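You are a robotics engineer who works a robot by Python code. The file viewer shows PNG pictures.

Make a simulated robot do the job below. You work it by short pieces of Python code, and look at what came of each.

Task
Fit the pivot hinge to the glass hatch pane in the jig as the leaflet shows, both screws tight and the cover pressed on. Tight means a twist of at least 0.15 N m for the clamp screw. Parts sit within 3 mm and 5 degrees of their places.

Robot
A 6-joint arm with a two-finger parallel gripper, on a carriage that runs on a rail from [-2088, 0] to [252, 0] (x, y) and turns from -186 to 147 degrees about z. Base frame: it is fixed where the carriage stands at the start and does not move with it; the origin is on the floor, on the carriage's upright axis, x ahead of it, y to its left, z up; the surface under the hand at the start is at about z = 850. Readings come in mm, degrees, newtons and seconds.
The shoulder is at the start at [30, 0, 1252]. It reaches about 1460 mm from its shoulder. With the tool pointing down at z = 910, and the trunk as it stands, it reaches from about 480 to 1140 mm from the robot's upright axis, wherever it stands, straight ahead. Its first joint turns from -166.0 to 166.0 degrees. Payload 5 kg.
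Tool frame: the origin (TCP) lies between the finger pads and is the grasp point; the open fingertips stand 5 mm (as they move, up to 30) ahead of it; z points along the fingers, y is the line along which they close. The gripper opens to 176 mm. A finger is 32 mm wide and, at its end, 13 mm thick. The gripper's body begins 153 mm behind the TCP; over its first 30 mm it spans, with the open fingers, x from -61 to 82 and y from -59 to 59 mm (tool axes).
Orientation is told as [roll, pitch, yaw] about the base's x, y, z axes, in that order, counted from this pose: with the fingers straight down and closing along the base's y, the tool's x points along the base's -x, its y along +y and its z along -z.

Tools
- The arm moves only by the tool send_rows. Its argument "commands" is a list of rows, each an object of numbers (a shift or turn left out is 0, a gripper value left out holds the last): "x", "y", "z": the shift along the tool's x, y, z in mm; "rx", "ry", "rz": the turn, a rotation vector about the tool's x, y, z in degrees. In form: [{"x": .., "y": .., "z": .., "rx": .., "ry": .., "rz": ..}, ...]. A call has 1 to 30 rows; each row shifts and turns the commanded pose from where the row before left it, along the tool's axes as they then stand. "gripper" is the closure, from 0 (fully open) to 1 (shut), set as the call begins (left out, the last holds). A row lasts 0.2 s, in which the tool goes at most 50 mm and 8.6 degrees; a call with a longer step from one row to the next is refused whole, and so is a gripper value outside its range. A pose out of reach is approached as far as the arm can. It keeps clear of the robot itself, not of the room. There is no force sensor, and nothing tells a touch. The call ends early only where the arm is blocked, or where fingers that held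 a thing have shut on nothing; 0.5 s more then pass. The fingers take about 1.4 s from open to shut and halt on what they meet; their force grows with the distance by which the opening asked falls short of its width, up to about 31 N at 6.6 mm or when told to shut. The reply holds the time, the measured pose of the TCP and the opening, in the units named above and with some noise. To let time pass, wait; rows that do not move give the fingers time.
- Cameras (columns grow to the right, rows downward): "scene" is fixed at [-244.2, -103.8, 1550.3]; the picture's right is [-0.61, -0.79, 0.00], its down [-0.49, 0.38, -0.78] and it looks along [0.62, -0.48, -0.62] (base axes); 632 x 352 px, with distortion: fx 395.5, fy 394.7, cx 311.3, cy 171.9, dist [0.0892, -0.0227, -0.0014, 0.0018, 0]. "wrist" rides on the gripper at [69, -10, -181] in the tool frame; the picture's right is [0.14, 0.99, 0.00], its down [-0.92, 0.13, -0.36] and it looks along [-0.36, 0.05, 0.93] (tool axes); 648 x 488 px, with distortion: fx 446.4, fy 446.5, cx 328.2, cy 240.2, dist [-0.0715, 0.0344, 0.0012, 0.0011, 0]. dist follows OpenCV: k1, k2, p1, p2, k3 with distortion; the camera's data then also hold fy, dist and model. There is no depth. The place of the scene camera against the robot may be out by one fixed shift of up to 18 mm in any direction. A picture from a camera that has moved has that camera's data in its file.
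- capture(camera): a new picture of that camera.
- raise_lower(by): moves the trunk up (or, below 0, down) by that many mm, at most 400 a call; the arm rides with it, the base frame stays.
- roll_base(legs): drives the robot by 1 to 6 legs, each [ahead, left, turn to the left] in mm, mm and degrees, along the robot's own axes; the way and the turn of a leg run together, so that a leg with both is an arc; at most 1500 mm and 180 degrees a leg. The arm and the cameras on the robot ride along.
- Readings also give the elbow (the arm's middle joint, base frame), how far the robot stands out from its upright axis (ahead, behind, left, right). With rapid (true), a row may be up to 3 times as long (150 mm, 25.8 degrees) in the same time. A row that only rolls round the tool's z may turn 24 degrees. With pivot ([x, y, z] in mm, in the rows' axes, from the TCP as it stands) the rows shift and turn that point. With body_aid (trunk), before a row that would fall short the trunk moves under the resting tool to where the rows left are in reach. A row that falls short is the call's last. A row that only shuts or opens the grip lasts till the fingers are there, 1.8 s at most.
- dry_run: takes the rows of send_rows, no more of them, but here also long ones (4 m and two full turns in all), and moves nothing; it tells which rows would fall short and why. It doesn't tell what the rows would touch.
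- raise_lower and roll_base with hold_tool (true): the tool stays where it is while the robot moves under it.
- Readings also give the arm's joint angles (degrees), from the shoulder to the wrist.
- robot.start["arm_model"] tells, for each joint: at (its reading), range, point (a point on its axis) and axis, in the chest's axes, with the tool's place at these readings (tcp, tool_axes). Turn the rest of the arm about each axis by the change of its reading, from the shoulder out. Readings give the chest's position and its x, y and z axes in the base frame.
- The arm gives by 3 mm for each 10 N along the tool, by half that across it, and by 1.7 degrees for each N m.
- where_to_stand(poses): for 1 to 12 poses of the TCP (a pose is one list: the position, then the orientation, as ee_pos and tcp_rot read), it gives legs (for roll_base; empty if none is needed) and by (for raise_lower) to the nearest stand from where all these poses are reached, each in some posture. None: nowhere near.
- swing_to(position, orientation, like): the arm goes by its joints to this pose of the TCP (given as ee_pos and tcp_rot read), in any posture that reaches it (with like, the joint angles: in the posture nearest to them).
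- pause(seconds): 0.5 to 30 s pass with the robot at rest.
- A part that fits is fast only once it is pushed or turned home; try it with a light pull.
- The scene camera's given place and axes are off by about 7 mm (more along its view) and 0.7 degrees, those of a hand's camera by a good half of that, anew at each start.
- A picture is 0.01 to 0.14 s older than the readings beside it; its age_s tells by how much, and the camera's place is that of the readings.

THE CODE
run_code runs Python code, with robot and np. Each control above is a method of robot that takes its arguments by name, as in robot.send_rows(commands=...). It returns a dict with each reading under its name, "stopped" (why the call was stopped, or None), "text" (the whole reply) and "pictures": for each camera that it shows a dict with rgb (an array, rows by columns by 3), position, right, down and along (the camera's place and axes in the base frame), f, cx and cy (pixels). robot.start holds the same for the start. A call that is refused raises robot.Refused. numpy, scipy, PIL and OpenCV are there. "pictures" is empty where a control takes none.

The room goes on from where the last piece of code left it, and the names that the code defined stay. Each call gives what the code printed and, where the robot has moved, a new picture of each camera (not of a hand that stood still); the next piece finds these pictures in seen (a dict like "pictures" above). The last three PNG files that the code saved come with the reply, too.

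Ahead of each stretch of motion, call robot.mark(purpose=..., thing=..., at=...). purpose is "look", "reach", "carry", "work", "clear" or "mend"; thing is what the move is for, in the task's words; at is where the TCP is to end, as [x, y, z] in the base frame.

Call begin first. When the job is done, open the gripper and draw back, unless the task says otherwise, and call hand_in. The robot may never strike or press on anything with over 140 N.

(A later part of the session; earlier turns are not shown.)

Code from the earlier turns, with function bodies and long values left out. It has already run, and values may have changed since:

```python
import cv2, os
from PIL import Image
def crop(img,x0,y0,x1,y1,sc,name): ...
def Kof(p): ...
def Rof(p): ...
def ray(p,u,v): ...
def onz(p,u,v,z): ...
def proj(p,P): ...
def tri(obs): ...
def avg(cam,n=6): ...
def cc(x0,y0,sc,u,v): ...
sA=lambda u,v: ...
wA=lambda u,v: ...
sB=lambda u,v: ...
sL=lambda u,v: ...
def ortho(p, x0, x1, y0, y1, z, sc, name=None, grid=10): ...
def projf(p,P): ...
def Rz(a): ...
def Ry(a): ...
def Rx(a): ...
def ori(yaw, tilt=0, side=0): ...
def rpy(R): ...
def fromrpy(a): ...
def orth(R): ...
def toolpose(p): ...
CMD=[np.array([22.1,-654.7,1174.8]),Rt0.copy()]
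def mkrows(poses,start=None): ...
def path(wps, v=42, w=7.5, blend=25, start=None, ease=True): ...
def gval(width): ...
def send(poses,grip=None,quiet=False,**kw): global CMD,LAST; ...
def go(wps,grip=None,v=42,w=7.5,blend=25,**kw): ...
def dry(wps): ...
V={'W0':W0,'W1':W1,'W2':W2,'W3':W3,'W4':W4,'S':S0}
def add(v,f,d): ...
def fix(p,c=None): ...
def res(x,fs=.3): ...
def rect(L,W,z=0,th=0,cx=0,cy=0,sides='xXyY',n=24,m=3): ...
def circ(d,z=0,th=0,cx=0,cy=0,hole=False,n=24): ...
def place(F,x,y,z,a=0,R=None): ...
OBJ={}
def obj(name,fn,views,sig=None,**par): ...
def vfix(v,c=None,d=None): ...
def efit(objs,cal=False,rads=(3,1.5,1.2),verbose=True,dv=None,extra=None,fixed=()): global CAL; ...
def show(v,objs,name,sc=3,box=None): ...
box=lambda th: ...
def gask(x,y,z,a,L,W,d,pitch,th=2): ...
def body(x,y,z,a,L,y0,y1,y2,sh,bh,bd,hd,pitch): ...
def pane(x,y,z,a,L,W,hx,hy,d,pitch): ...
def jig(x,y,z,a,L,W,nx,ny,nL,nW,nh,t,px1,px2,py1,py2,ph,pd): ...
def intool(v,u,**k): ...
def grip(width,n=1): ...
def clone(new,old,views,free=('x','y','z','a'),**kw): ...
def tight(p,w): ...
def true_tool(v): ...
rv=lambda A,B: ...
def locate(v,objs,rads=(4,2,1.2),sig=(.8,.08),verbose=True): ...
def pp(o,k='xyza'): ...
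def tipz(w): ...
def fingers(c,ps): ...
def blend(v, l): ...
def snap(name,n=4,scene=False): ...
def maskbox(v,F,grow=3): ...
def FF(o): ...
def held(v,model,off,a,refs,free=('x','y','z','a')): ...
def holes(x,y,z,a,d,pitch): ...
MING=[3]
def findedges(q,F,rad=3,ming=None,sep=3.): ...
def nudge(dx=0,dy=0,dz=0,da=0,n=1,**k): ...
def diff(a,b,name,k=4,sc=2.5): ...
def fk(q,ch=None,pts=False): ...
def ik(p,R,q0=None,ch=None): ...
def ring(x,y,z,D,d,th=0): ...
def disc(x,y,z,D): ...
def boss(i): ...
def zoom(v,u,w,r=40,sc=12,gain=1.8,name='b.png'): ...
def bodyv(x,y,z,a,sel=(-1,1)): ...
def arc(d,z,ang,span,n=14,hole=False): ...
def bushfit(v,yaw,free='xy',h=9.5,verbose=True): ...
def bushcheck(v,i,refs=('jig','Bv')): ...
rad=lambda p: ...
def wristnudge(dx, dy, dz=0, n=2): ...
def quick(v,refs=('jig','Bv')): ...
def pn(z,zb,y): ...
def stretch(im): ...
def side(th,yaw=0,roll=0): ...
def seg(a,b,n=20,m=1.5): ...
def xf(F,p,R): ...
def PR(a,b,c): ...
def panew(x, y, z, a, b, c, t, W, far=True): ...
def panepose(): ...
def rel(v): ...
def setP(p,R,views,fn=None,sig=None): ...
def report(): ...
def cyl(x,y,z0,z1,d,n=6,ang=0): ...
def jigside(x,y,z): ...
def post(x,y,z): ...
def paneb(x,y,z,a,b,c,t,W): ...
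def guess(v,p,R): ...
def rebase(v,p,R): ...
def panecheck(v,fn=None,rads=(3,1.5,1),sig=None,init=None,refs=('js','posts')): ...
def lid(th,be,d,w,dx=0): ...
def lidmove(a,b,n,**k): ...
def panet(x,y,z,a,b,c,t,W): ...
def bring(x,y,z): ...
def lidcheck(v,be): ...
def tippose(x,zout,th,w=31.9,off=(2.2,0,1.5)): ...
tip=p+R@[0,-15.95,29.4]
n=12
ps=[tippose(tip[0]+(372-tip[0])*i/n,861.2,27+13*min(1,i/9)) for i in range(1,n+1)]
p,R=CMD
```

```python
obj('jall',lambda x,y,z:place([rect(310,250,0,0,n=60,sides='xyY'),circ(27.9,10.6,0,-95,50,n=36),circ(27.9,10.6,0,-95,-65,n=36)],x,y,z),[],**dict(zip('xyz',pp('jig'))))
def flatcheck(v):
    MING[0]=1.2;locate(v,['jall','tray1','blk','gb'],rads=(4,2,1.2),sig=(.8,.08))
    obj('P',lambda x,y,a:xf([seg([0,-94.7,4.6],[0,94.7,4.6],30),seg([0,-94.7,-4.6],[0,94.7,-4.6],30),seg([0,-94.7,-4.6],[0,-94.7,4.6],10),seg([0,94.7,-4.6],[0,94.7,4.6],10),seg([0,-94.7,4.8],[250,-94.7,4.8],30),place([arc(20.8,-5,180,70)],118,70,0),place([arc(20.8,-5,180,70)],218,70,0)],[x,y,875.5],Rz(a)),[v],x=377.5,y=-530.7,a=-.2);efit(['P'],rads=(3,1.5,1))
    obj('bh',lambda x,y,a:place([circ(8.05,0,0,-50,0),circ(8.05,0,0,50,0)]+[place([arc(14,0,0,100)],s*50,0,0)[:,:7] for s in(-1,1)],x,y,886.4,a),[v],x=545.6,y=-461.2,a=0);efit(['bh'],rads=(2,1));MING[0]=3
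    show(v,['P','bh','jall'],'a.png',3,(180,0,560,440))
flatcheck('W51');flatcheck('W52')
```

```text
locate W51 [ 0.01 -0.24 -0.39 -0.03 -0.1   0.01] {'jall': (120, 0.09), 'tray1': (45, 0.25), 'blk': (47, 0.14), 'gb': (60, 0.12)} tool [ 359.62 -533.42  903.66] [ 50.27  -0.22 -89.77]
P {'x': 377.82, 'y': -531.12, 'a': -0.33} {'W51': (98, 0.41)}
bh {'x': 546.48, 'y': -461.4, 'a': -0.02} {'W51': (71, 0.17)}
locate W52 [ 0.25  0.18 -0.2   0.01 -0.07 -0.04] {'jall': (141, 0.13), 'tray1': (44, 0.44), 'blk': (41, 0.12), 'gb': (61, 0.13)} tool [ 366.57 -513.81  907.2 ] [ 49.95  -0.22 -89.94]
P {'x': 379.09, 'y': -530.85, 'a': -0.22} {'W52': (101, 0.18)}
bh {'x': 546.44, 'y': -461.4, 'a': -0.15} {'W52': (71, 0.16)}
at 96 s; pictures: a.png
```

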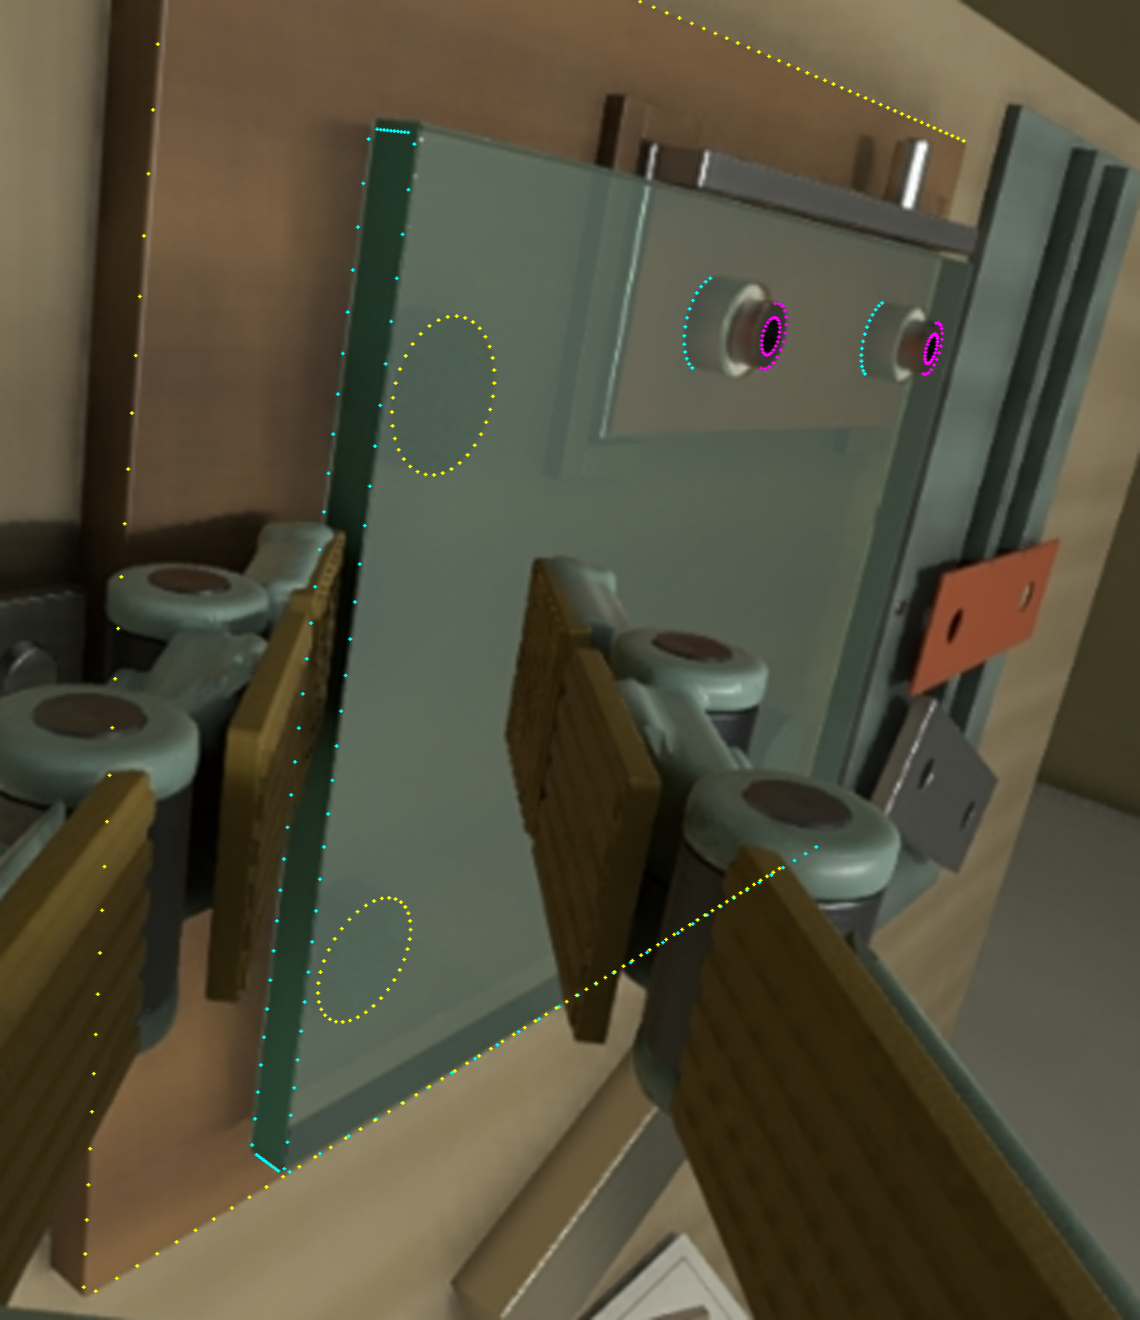

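```python
import inspect
snap('W53',scene=True)
crop(V['W53']['rgb'],0,0,648,488,2,'a.png');crop(V['SW53']['rgb'],0,0,632,352,2,'b.png')
```

```text
at 96 s; pictures: a.png, b.png
```

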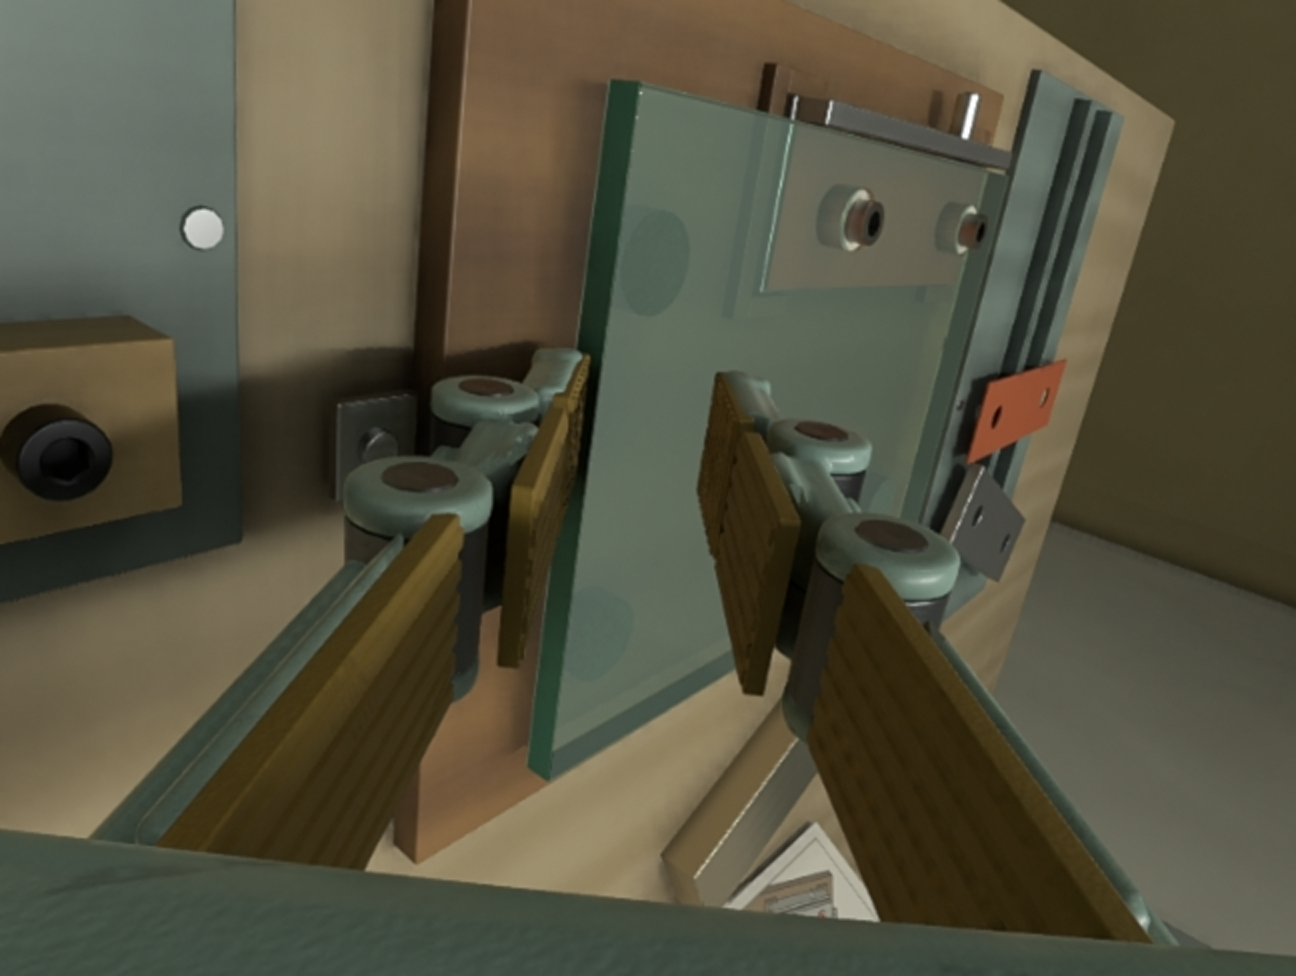

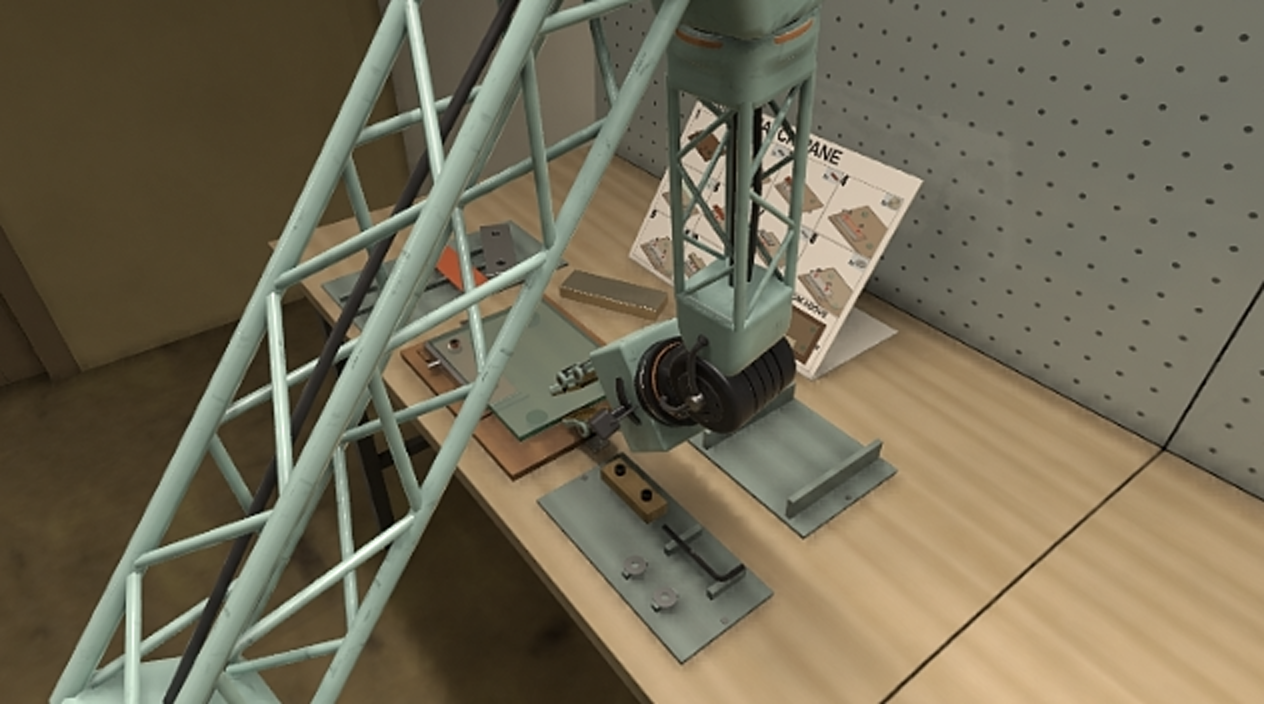

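```python
crop(V['S']['rgb'],300,40,480,200,7,'a.png')
ims=[cv2.resize(V[k]['rgb'],(648,488)) for k in ['W0','W1','W2','W3','W4','W5']]
Image.fromarray(np.vstack([np.hstack(ims[:3]),np.hstack(ims[3:])])).save('b.png')
ims=[cv2.resize(V[k]['rgb'],(648,488)) for k in ['W10','W11','W12','W13','W14','W16']]
Image.fromarray(np.vstack([np.hstack(ims[:3]),np.hstack(ims[3:])])).save('c.png')
for k in ['W10','W11','W12','W13','W14','W15','W16','W17','W18','W19']: print(k,V[k]['log'][0],rpy(V[k]['log'][1]),true_tool(k)[0],V[k]['w'])
for o in ['B','Bv','P','gb','ga','G1','jig']: print(o,OBJ[o]['par'],OBJ[o]['views'])
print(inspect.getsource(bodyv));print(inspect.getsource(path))
```

```text
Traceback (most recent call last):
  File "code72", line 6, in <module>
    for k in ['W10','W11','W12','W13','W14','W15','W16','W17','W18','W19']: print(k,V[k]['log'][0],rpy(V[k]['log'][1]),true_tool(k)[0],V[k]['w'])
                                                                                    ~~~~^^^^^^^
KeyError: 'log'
at 96 s; pictures: a.png, b.png, c.png
```

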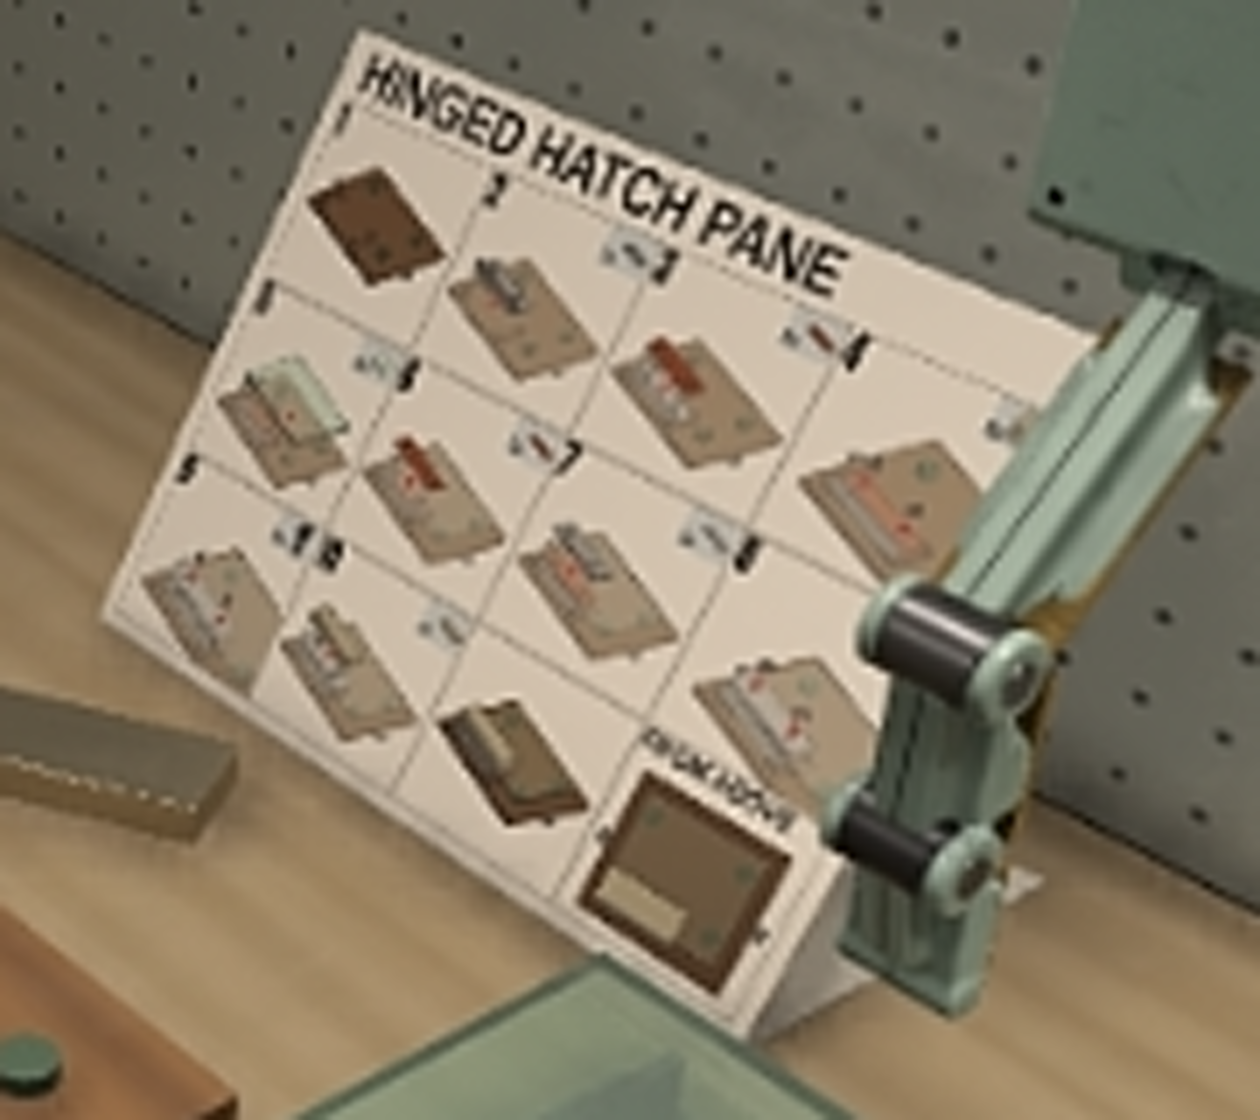

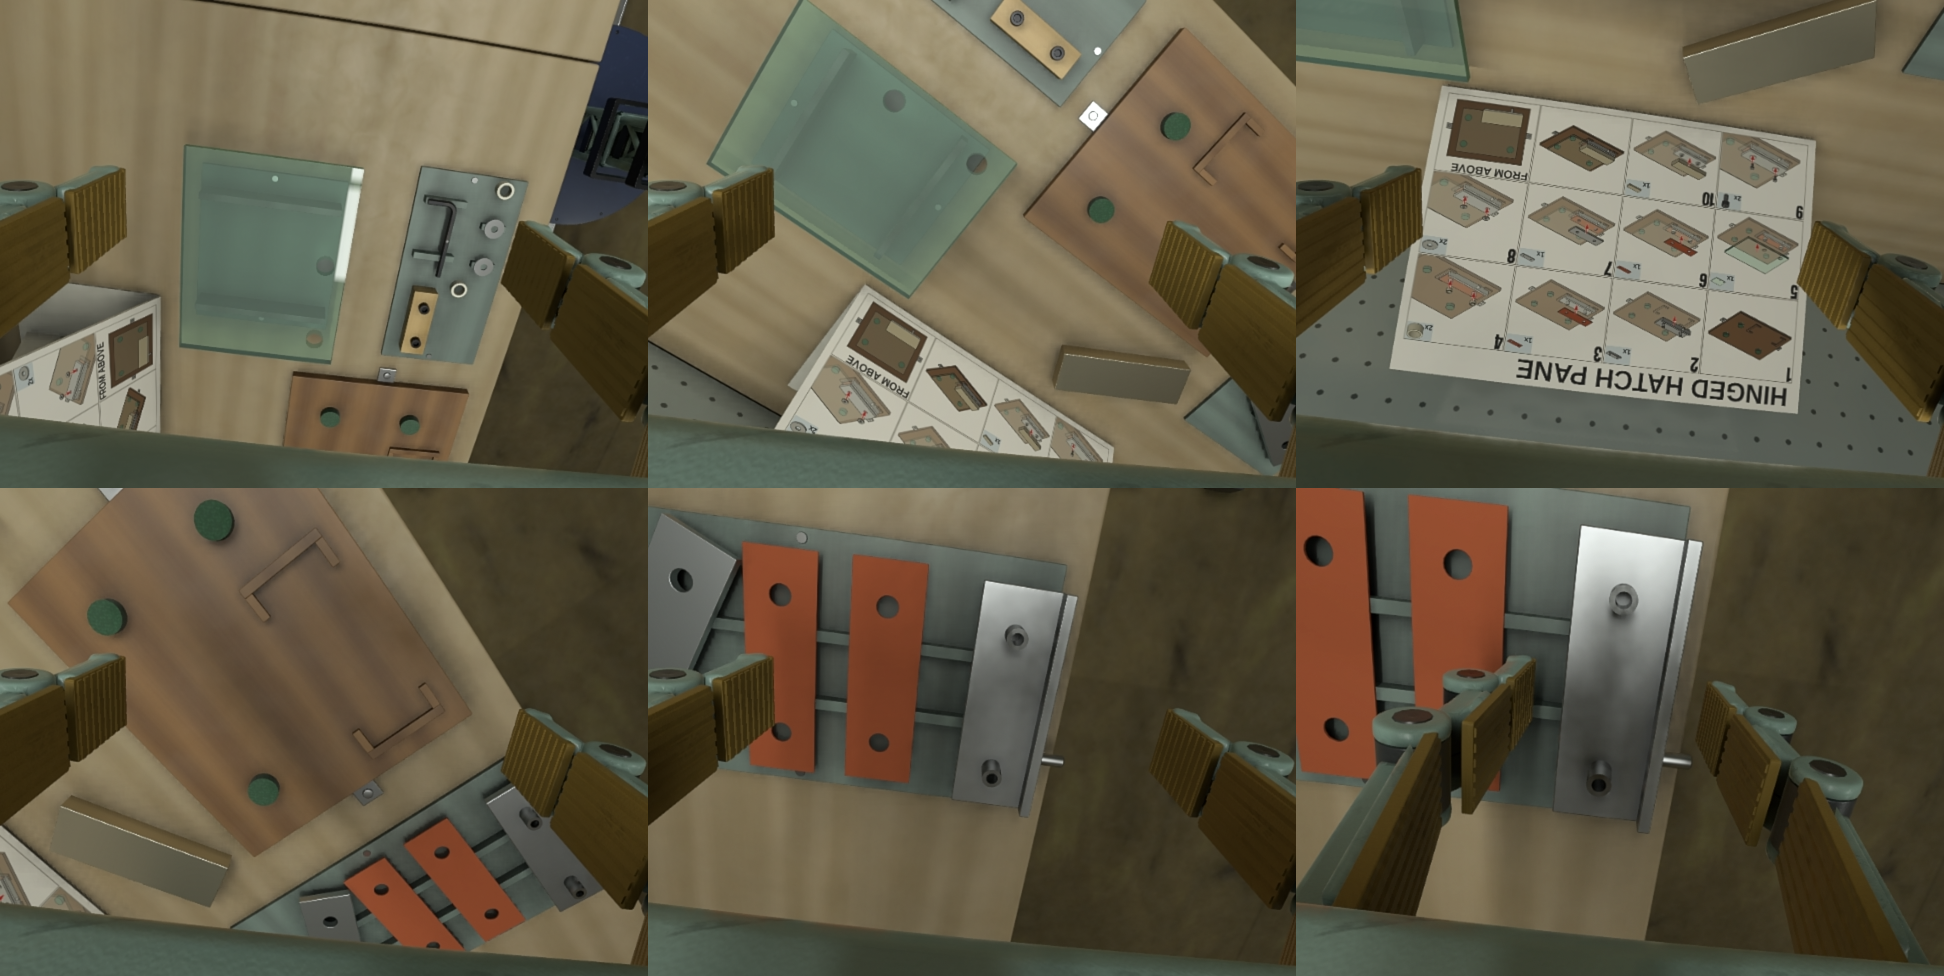

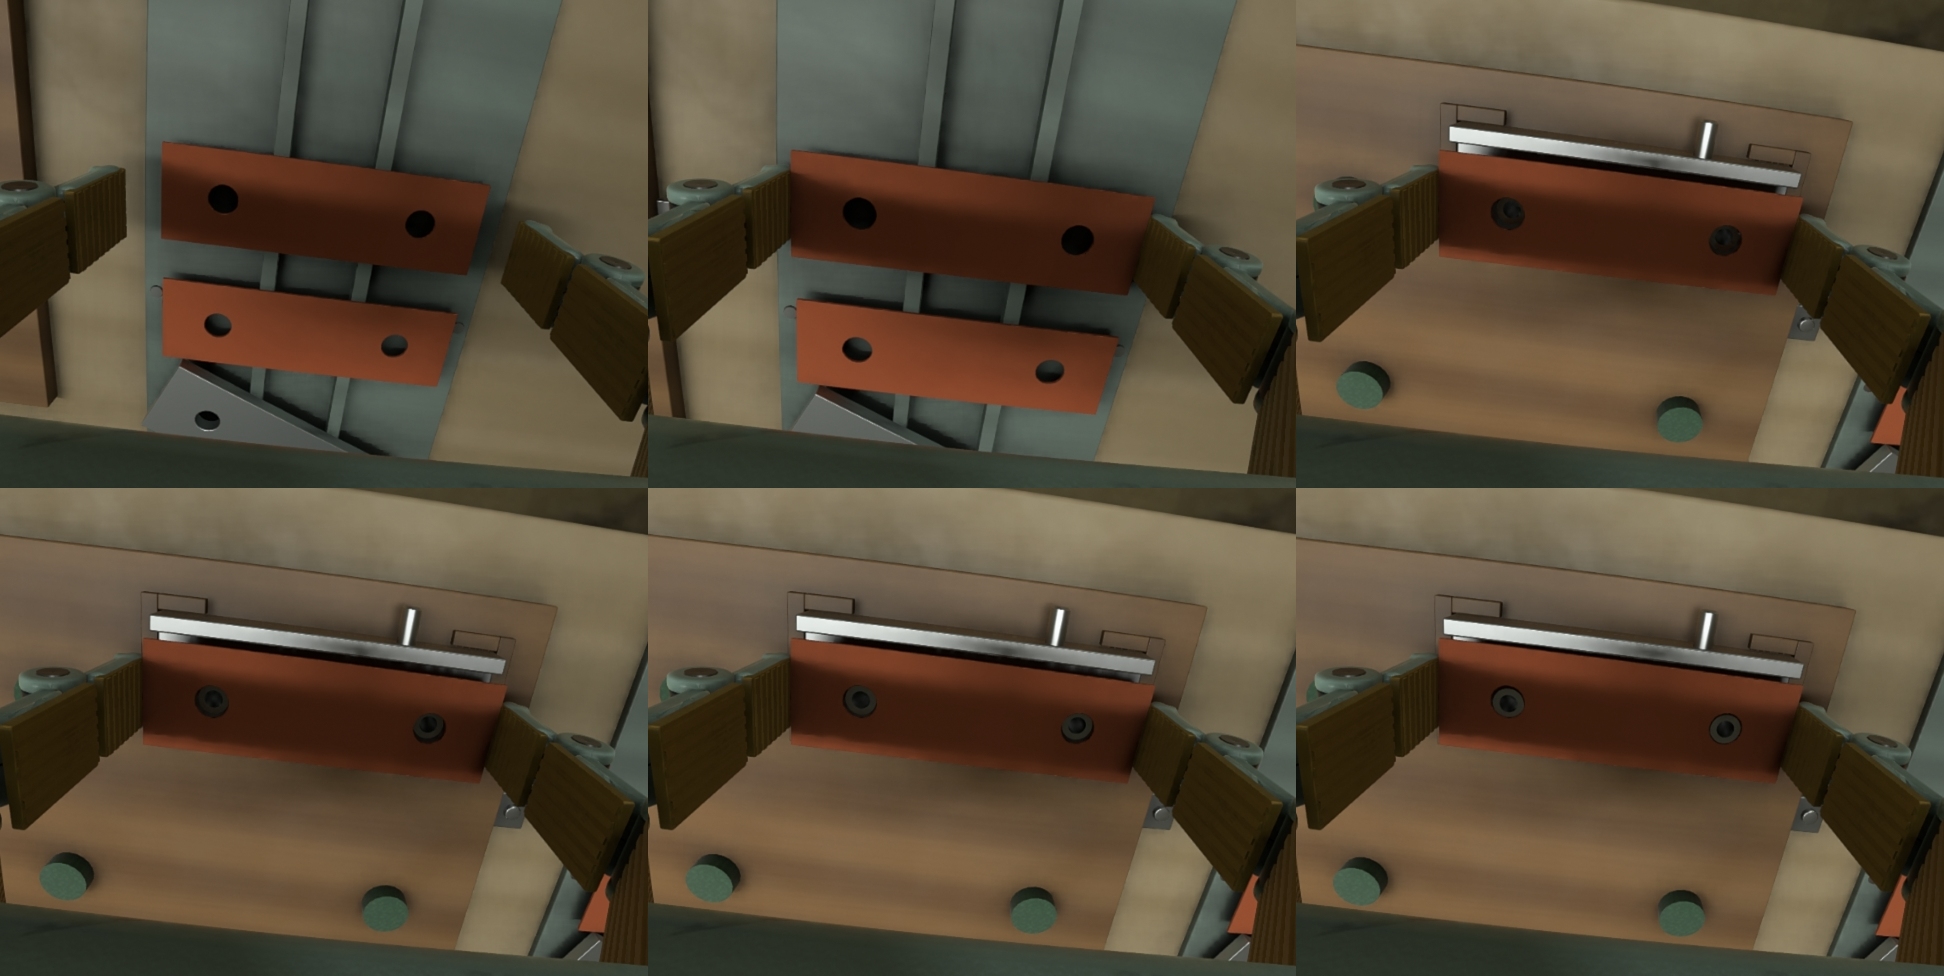

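```python
for k in ['W10','W11','W12','W13','W14','W15','W16','W17','W18','W19']: print(k,V[k]['log'][0] if 'log' in V[k] else None,true_tool(k)[0],rpy(true_tool(k)[1]),V[k].get('w'))
for o in ['B','Bv','P','gb','ga','G1','jig']: print(o,{k:round(float(a),2) for k,a in OBJ[o]['par'].items()},OBJ[o]['views'])
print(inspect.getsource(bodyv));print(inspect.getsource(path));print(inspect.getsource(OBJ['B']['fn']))
im=V['W2']['rgb'][::-1,::-1].copy()
crop(im,120,200,330,380,7,'a.png');crop(im,300,210,530,405,7,'b.png')
```

```text
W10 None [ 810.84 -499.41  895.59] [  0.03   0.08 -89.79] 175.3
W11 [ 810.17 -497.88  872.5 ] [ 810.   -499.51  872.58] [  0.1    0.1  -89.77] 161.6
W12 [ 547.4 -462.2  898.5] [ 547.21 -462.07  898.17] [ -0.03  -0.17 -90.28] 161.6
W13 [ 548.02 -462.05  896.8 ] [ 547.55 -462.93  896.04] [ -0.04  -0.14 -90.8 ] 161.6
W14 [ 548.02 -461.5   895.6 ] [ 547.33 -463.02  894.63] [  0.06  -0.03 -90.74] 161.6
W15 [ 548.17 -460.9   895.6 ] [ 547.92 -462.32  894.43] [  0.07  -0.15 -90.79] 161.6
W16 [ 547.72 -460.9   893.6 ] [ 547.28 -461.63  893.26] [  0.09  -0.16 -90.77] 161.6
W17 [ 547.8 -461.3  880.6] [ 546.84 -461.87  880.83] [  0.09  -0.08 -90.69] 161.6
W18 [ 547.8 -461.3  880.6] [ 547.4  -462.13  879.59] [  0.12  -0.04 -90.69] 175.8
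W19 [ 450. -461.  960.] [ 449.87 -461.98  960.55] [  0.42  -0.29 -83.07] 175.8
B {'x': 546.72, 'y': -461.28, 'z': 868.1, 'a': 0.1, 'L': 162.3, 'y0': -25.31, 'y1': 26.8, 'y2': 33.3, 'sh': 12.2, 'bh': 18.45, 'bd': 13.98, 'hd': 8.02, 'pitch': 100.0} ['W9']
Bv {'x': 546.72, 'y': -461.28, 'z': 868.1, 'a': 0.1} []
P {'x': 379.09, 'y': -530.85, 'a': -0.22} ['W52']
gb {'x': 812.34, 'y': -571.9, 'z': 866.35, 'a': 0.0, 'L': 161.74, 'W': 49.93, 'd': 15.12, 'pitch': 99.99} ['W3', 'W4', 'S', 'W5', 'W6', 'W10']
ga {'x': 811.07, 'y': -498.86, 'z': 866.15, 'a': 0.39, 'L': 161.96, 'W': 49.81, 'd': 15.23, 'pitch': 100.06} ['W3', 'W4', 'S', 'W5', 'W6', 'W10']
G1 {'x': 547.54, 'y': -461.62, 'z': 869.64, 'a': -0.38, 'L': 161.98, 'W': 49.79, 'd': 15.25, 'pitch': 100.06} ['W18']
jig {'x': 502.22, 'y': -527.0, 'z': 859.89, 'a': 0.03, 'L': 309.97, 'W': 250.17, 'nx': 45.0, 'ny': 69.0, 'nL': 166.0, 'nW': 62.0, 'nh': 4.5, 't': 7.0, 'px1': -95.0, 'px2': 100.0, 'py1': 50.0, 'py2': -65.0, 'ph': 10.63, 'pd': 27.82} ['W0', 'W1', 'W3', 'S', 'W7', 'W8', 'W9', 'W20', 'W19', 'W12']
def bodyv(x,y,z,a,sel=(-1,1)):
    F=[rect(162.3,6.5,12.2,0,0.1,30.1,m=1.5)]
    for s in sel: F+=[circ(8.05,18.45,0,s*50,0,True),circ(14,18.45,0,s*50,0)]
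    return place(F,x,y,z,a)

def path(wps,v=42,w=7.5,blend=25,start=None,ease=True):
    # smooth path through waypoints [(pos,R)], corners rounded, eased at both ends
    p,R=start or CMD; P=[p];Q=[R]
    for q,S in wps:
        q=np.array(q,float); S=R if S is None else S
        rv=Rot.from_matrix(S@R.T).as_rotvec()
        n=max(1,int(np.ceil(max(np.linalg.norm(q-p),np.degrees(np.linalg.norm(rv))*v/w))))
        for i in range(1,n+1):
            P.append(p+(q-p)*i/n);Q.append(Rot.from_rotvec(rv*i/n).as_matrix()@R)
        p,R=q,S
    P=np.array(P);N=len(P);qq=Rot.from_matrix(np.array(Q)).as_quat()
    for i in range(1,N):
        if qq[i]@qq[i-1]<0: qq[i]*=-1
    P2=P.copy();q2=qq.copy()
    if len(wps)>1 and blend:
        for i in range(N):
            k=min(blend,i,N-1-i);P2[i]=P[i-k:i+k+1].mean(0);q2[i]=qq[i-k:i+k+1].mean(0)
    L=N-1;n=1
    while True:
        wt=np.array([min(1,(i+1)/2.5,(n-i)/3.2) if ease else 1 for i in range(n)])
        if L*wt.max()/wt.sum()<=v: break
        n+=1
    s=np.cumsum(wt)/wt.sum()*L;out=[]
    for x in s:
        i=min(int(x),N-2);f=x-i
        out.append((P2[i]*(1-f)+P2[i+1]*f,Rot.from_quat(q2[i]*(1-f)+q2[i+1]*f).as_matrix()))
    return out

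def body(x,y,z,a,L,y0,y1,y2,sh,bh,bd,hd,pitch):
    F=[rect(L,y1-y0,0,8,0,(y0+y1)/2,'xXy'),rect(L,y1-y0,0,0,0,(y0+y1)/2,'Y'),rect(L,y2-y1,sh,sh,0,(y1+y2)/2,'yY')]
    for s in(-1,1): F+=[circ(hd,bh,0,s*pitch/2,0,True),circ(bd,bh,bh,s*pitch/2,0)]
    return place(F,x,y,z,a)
at 96 s; pictures: a.png, b.png
```

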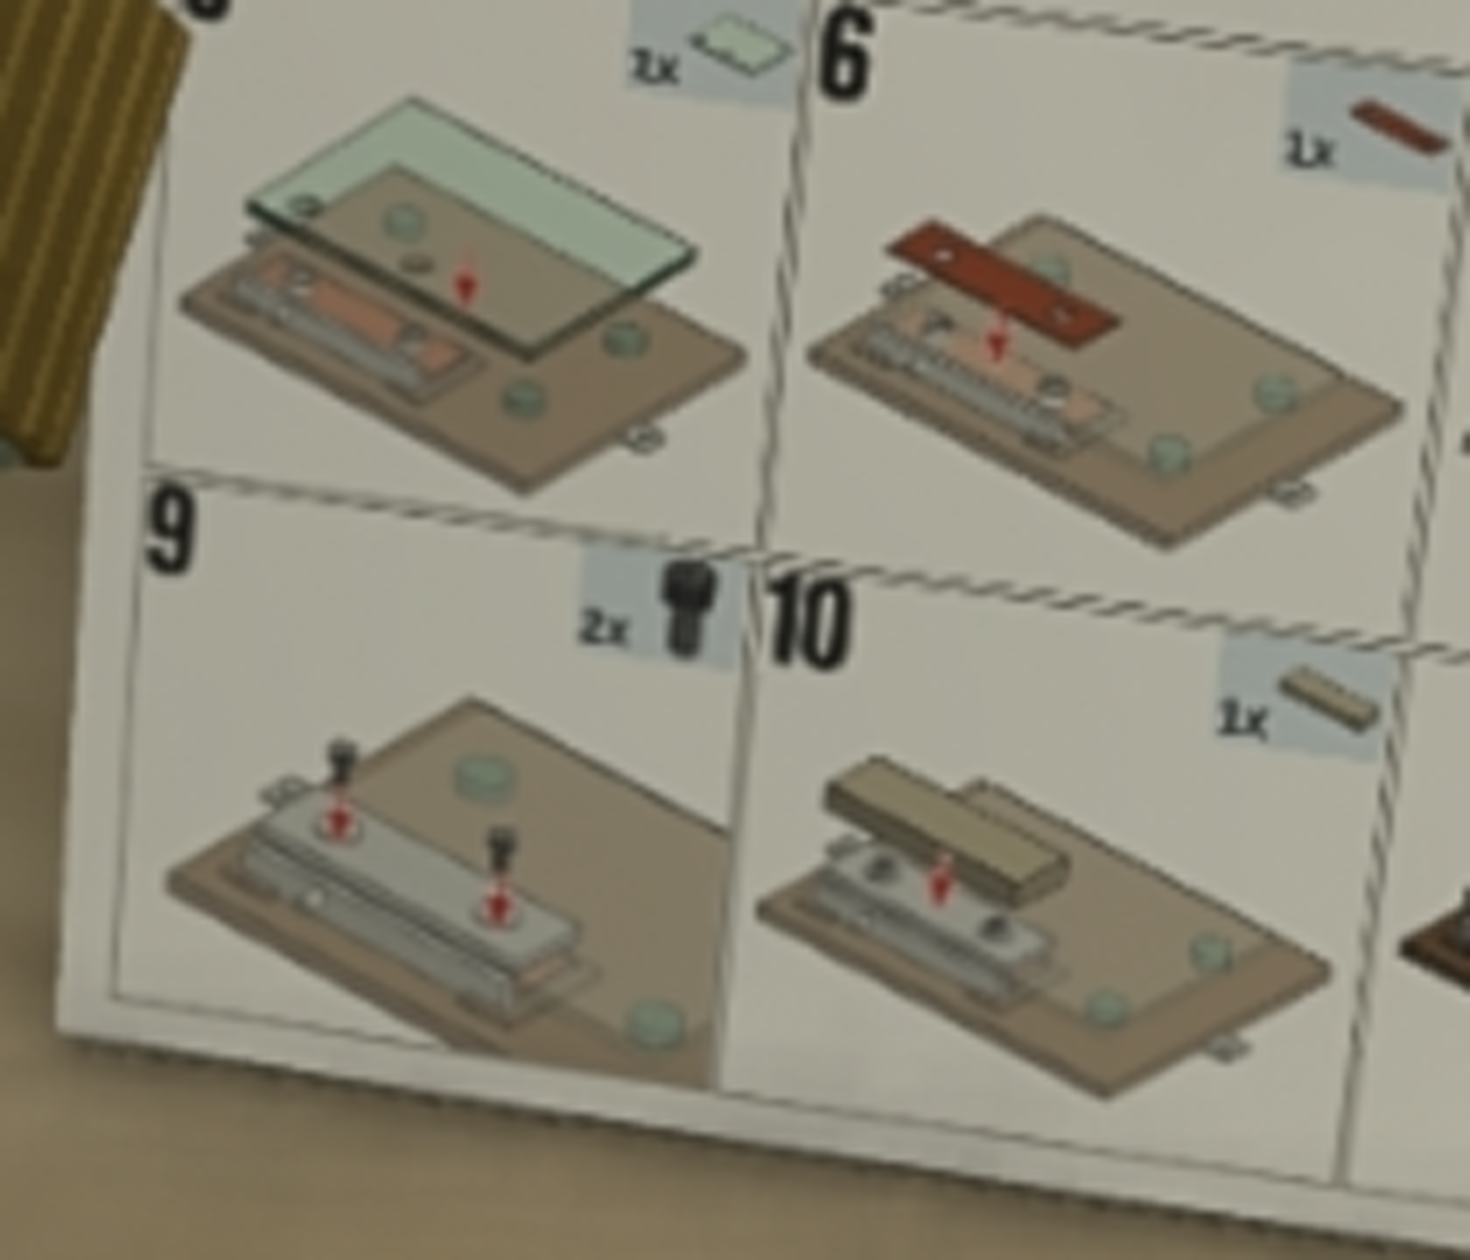

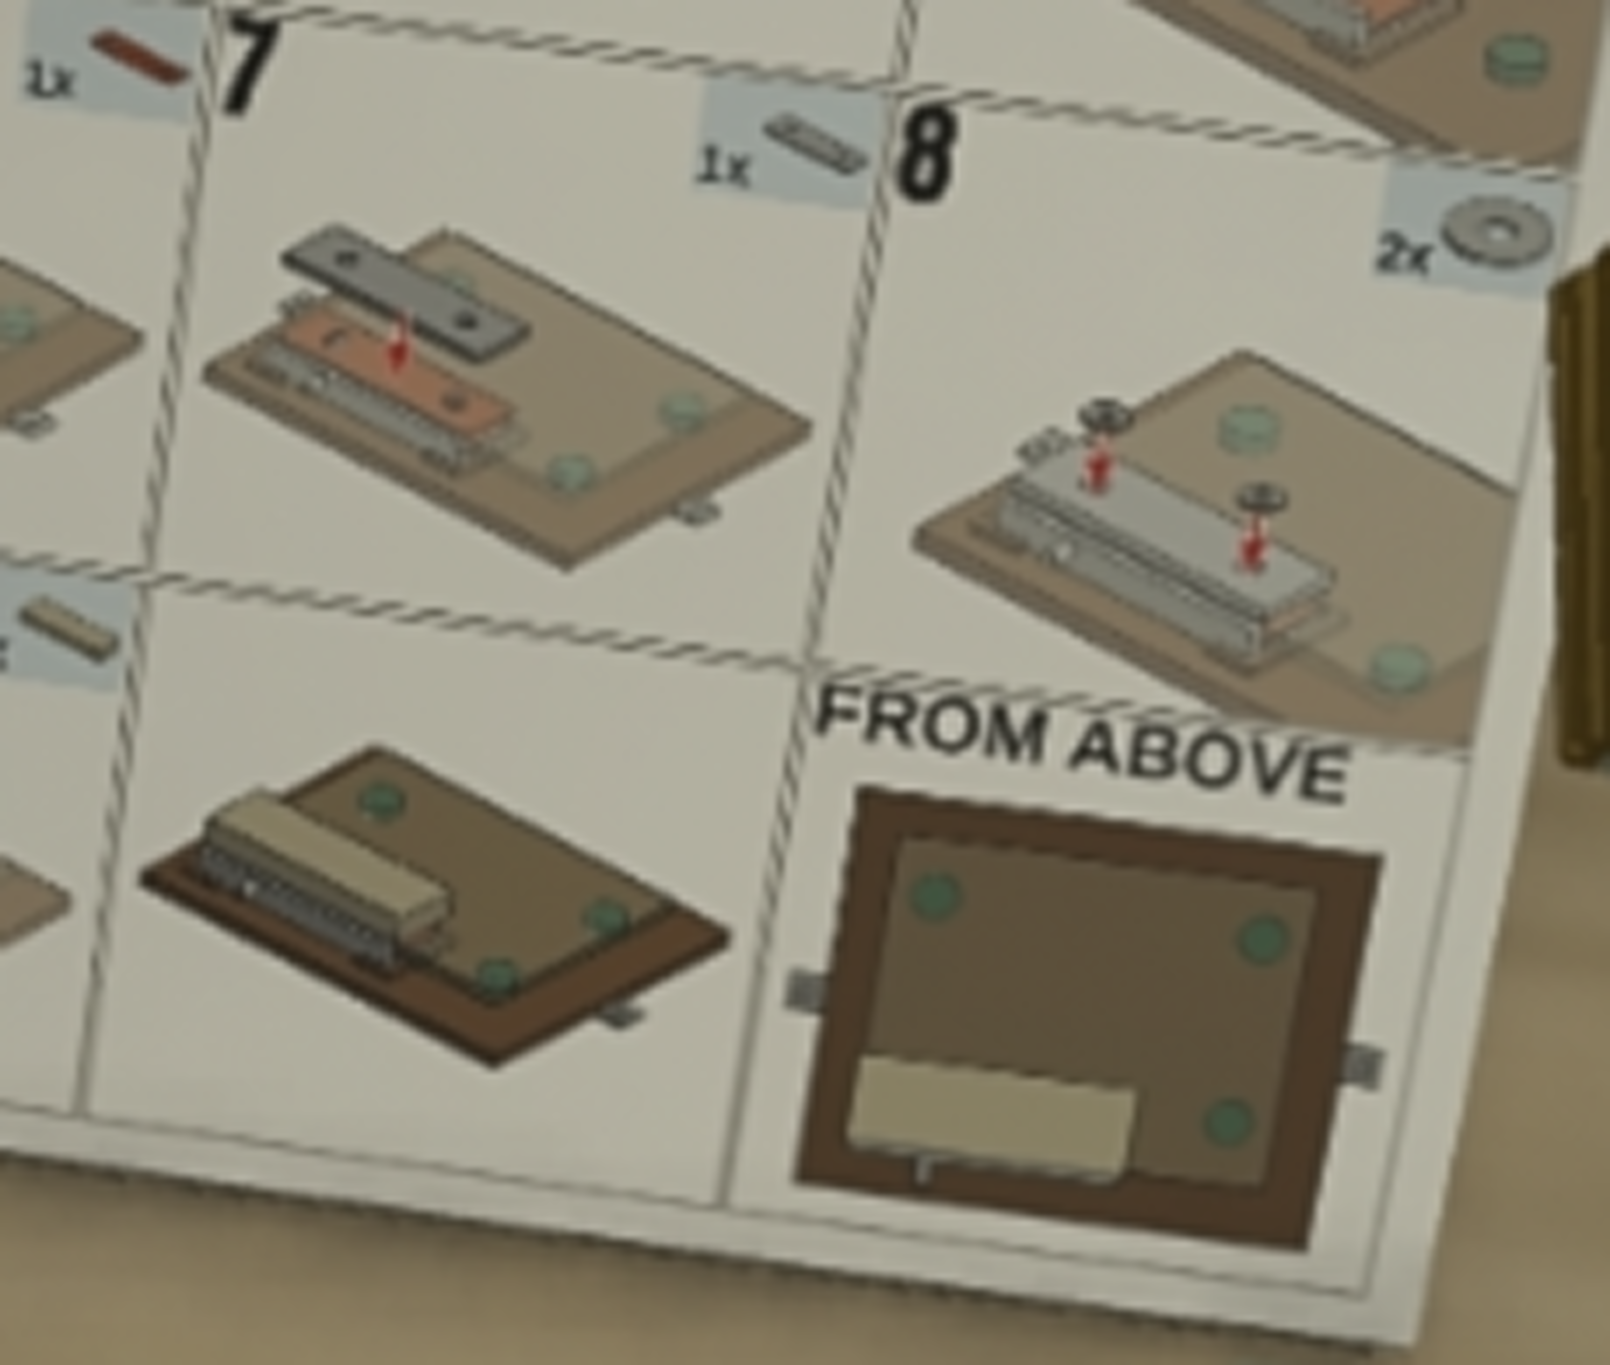

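```python
wps=[((360,-513.3,915),side(40,.2)),((375,-513,960),side(50,0)),((547,-505,965),ori(-90))]
dry(wps)
robot.mark(purpose='clear',thing='glass hatch pane',at=[547,-505,965])
go(wps,blend=12)
snap('W54',scene=True);locate('W54',['jall'])
clone('t','Bv',['W54'],free=('x','y','a','z'));efit(['t'],rads=(3,1.5,1.2))
show('W54',['jall','t'],'a.png',2,(0,0,648,488))
```

```text
every row is in reach
t 98.3 cmd [ 547. -505.  965.] [  0.   0. -90.] | dev [-0.39 -0.3  -0.56] [-0.22  0.15 -0.01] | ee [546.7, -506.5, 964.6] [0.0, -0.1, -90.0] w 30.3 q [44.3, 31.1, 0.0, 106.9, -0.2, 41.9, 45.9]
locate W54 [-0.46  0.19  0.02  0.03  0.01 -0.  ] {'jall': (130, 0.08)} tool [ 546.17 -505.6   964.5 ] [ -0.11  -0.15 -90.01]
t {'x': 546.51, 'y': -461.43, 'z': 867.99, 'a': -0.08} {'W54': (168, 0.14)}
at 98 s; pictures: scene, wrist, a.png
```

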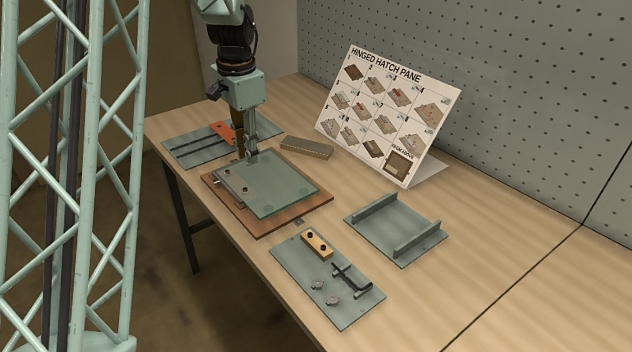

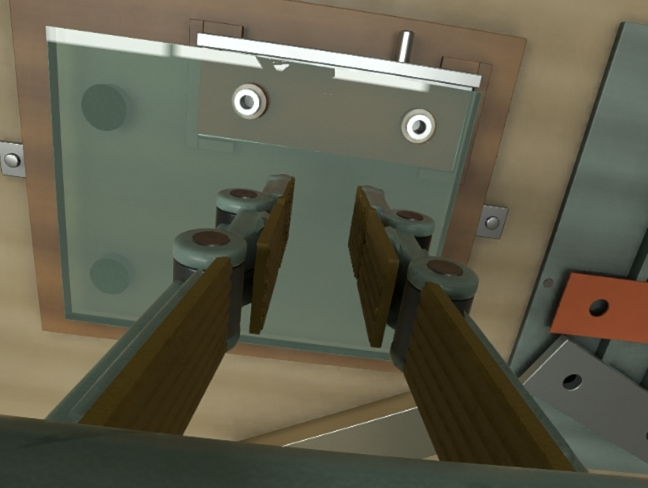

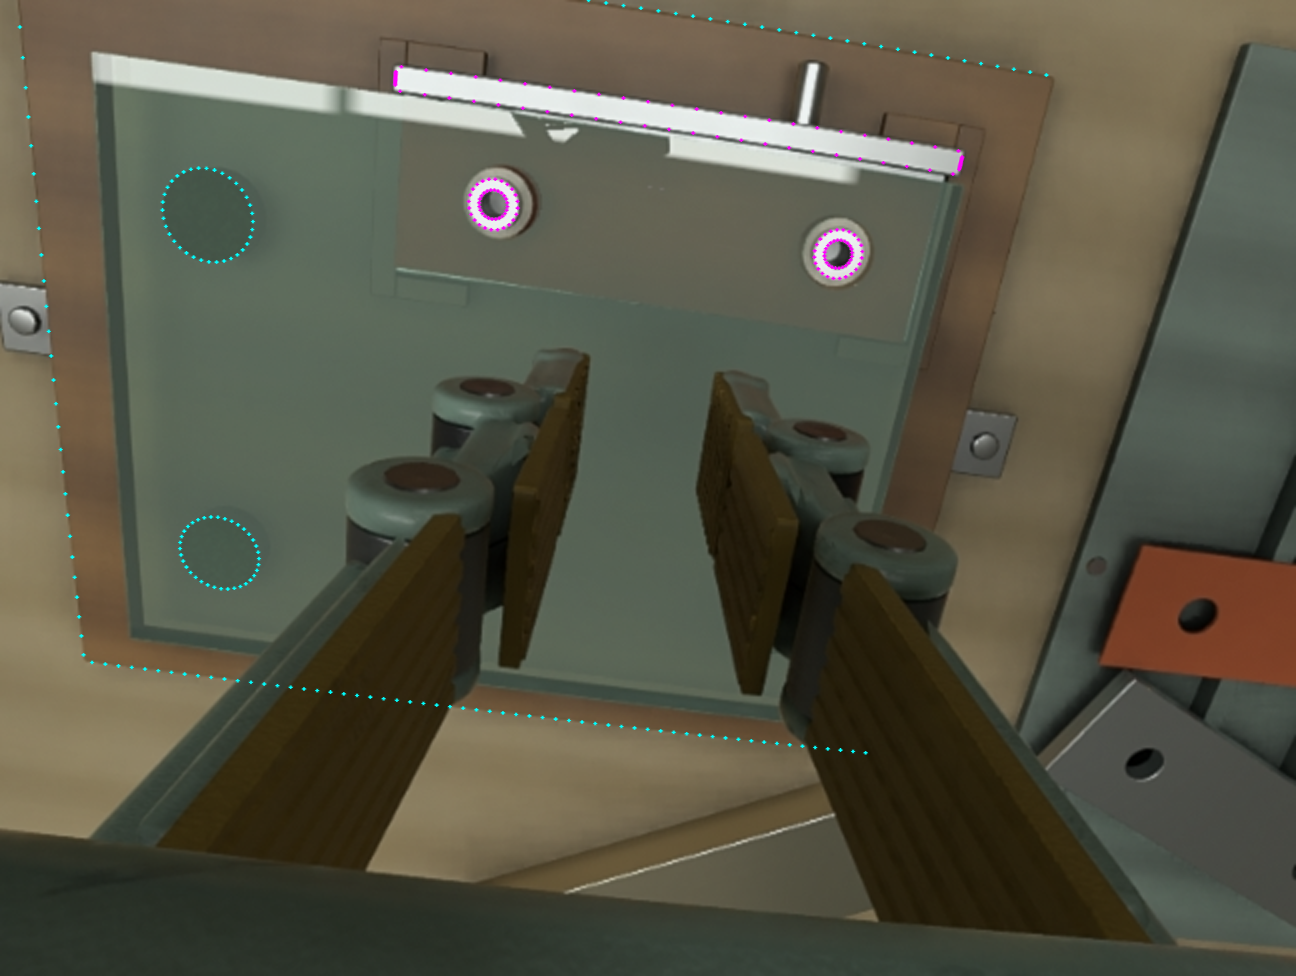

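```python
for o in ['B','Bv']: OBJ[o]['par'].update(x=546.5,y=-461.42,z=868.05,a=-0.08)
wps=[((760,-568,950),None),((812.2,-571,897),None)]
dry(wps)
robot.mark(purpose='reach',thing='second gasket',at=[812,-572,873])
go(wps,grip=0.0,blend=40)
snap('W55');locate('W55',['gb']);print('true-cmd',true_tool('W55')[0]-CMD[0])
plate=lambda x,y,z,a,L,W,d,pitch,th=8: gask(x,y,z,a,L,W,d,pitch,th)
obj('pl',plate,['W55','W54','W4','W3','W10'],x=805,y=-657.4,z=872,a=-26,L=162,W=50,d=15,pitch=100)
efit(['pl'],rads=(4,2,1.2))
show('W55',['gb','pl'],'a.png',2,(0,0,648,488));show('W54',['pl'],'b.png',5);show('W4',['pl'],'c.png',4)
```

```text
every row is in reach
t 100.7 cmd [ 812.2 -571.   897. ] [  0.   0. -90.] | dev [ 0.8  -2.21 -1.07] [ 0.3   0.09 -0.17] | ee [812.1, -571.9, 899.0] [-0.2, 0.3, -90.2] w 175.9 q [36.2, 53.0, 0.0, 68.6, 0.2, 58.7, 53.9]
locate W55 [-0.56  0.54  0.27  0.02  0.05  0.01] {'gb': (73, 0.11)} tool [ 811.84 -571.94  897.71] [ -0.17   0.32 -90.17]
true-cmd [-0.36 -0.94  0.71]
pl {'x': 805.42, 'y': -657.08, 'z': 872.1, 'a': -25.93, 'L': 163.8, 'W': 51.78, 'd': 15.01, 'pitch': 100.19} {'W55': (115, 0.13), 'W54': (8, 0.31), 'W4': (46, 0.08), 'W3': (29, 0.45), 'W10': (32, 0.09)}
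at 101 s; pictures: scene, wrist, a.png, b.png, c.png
```

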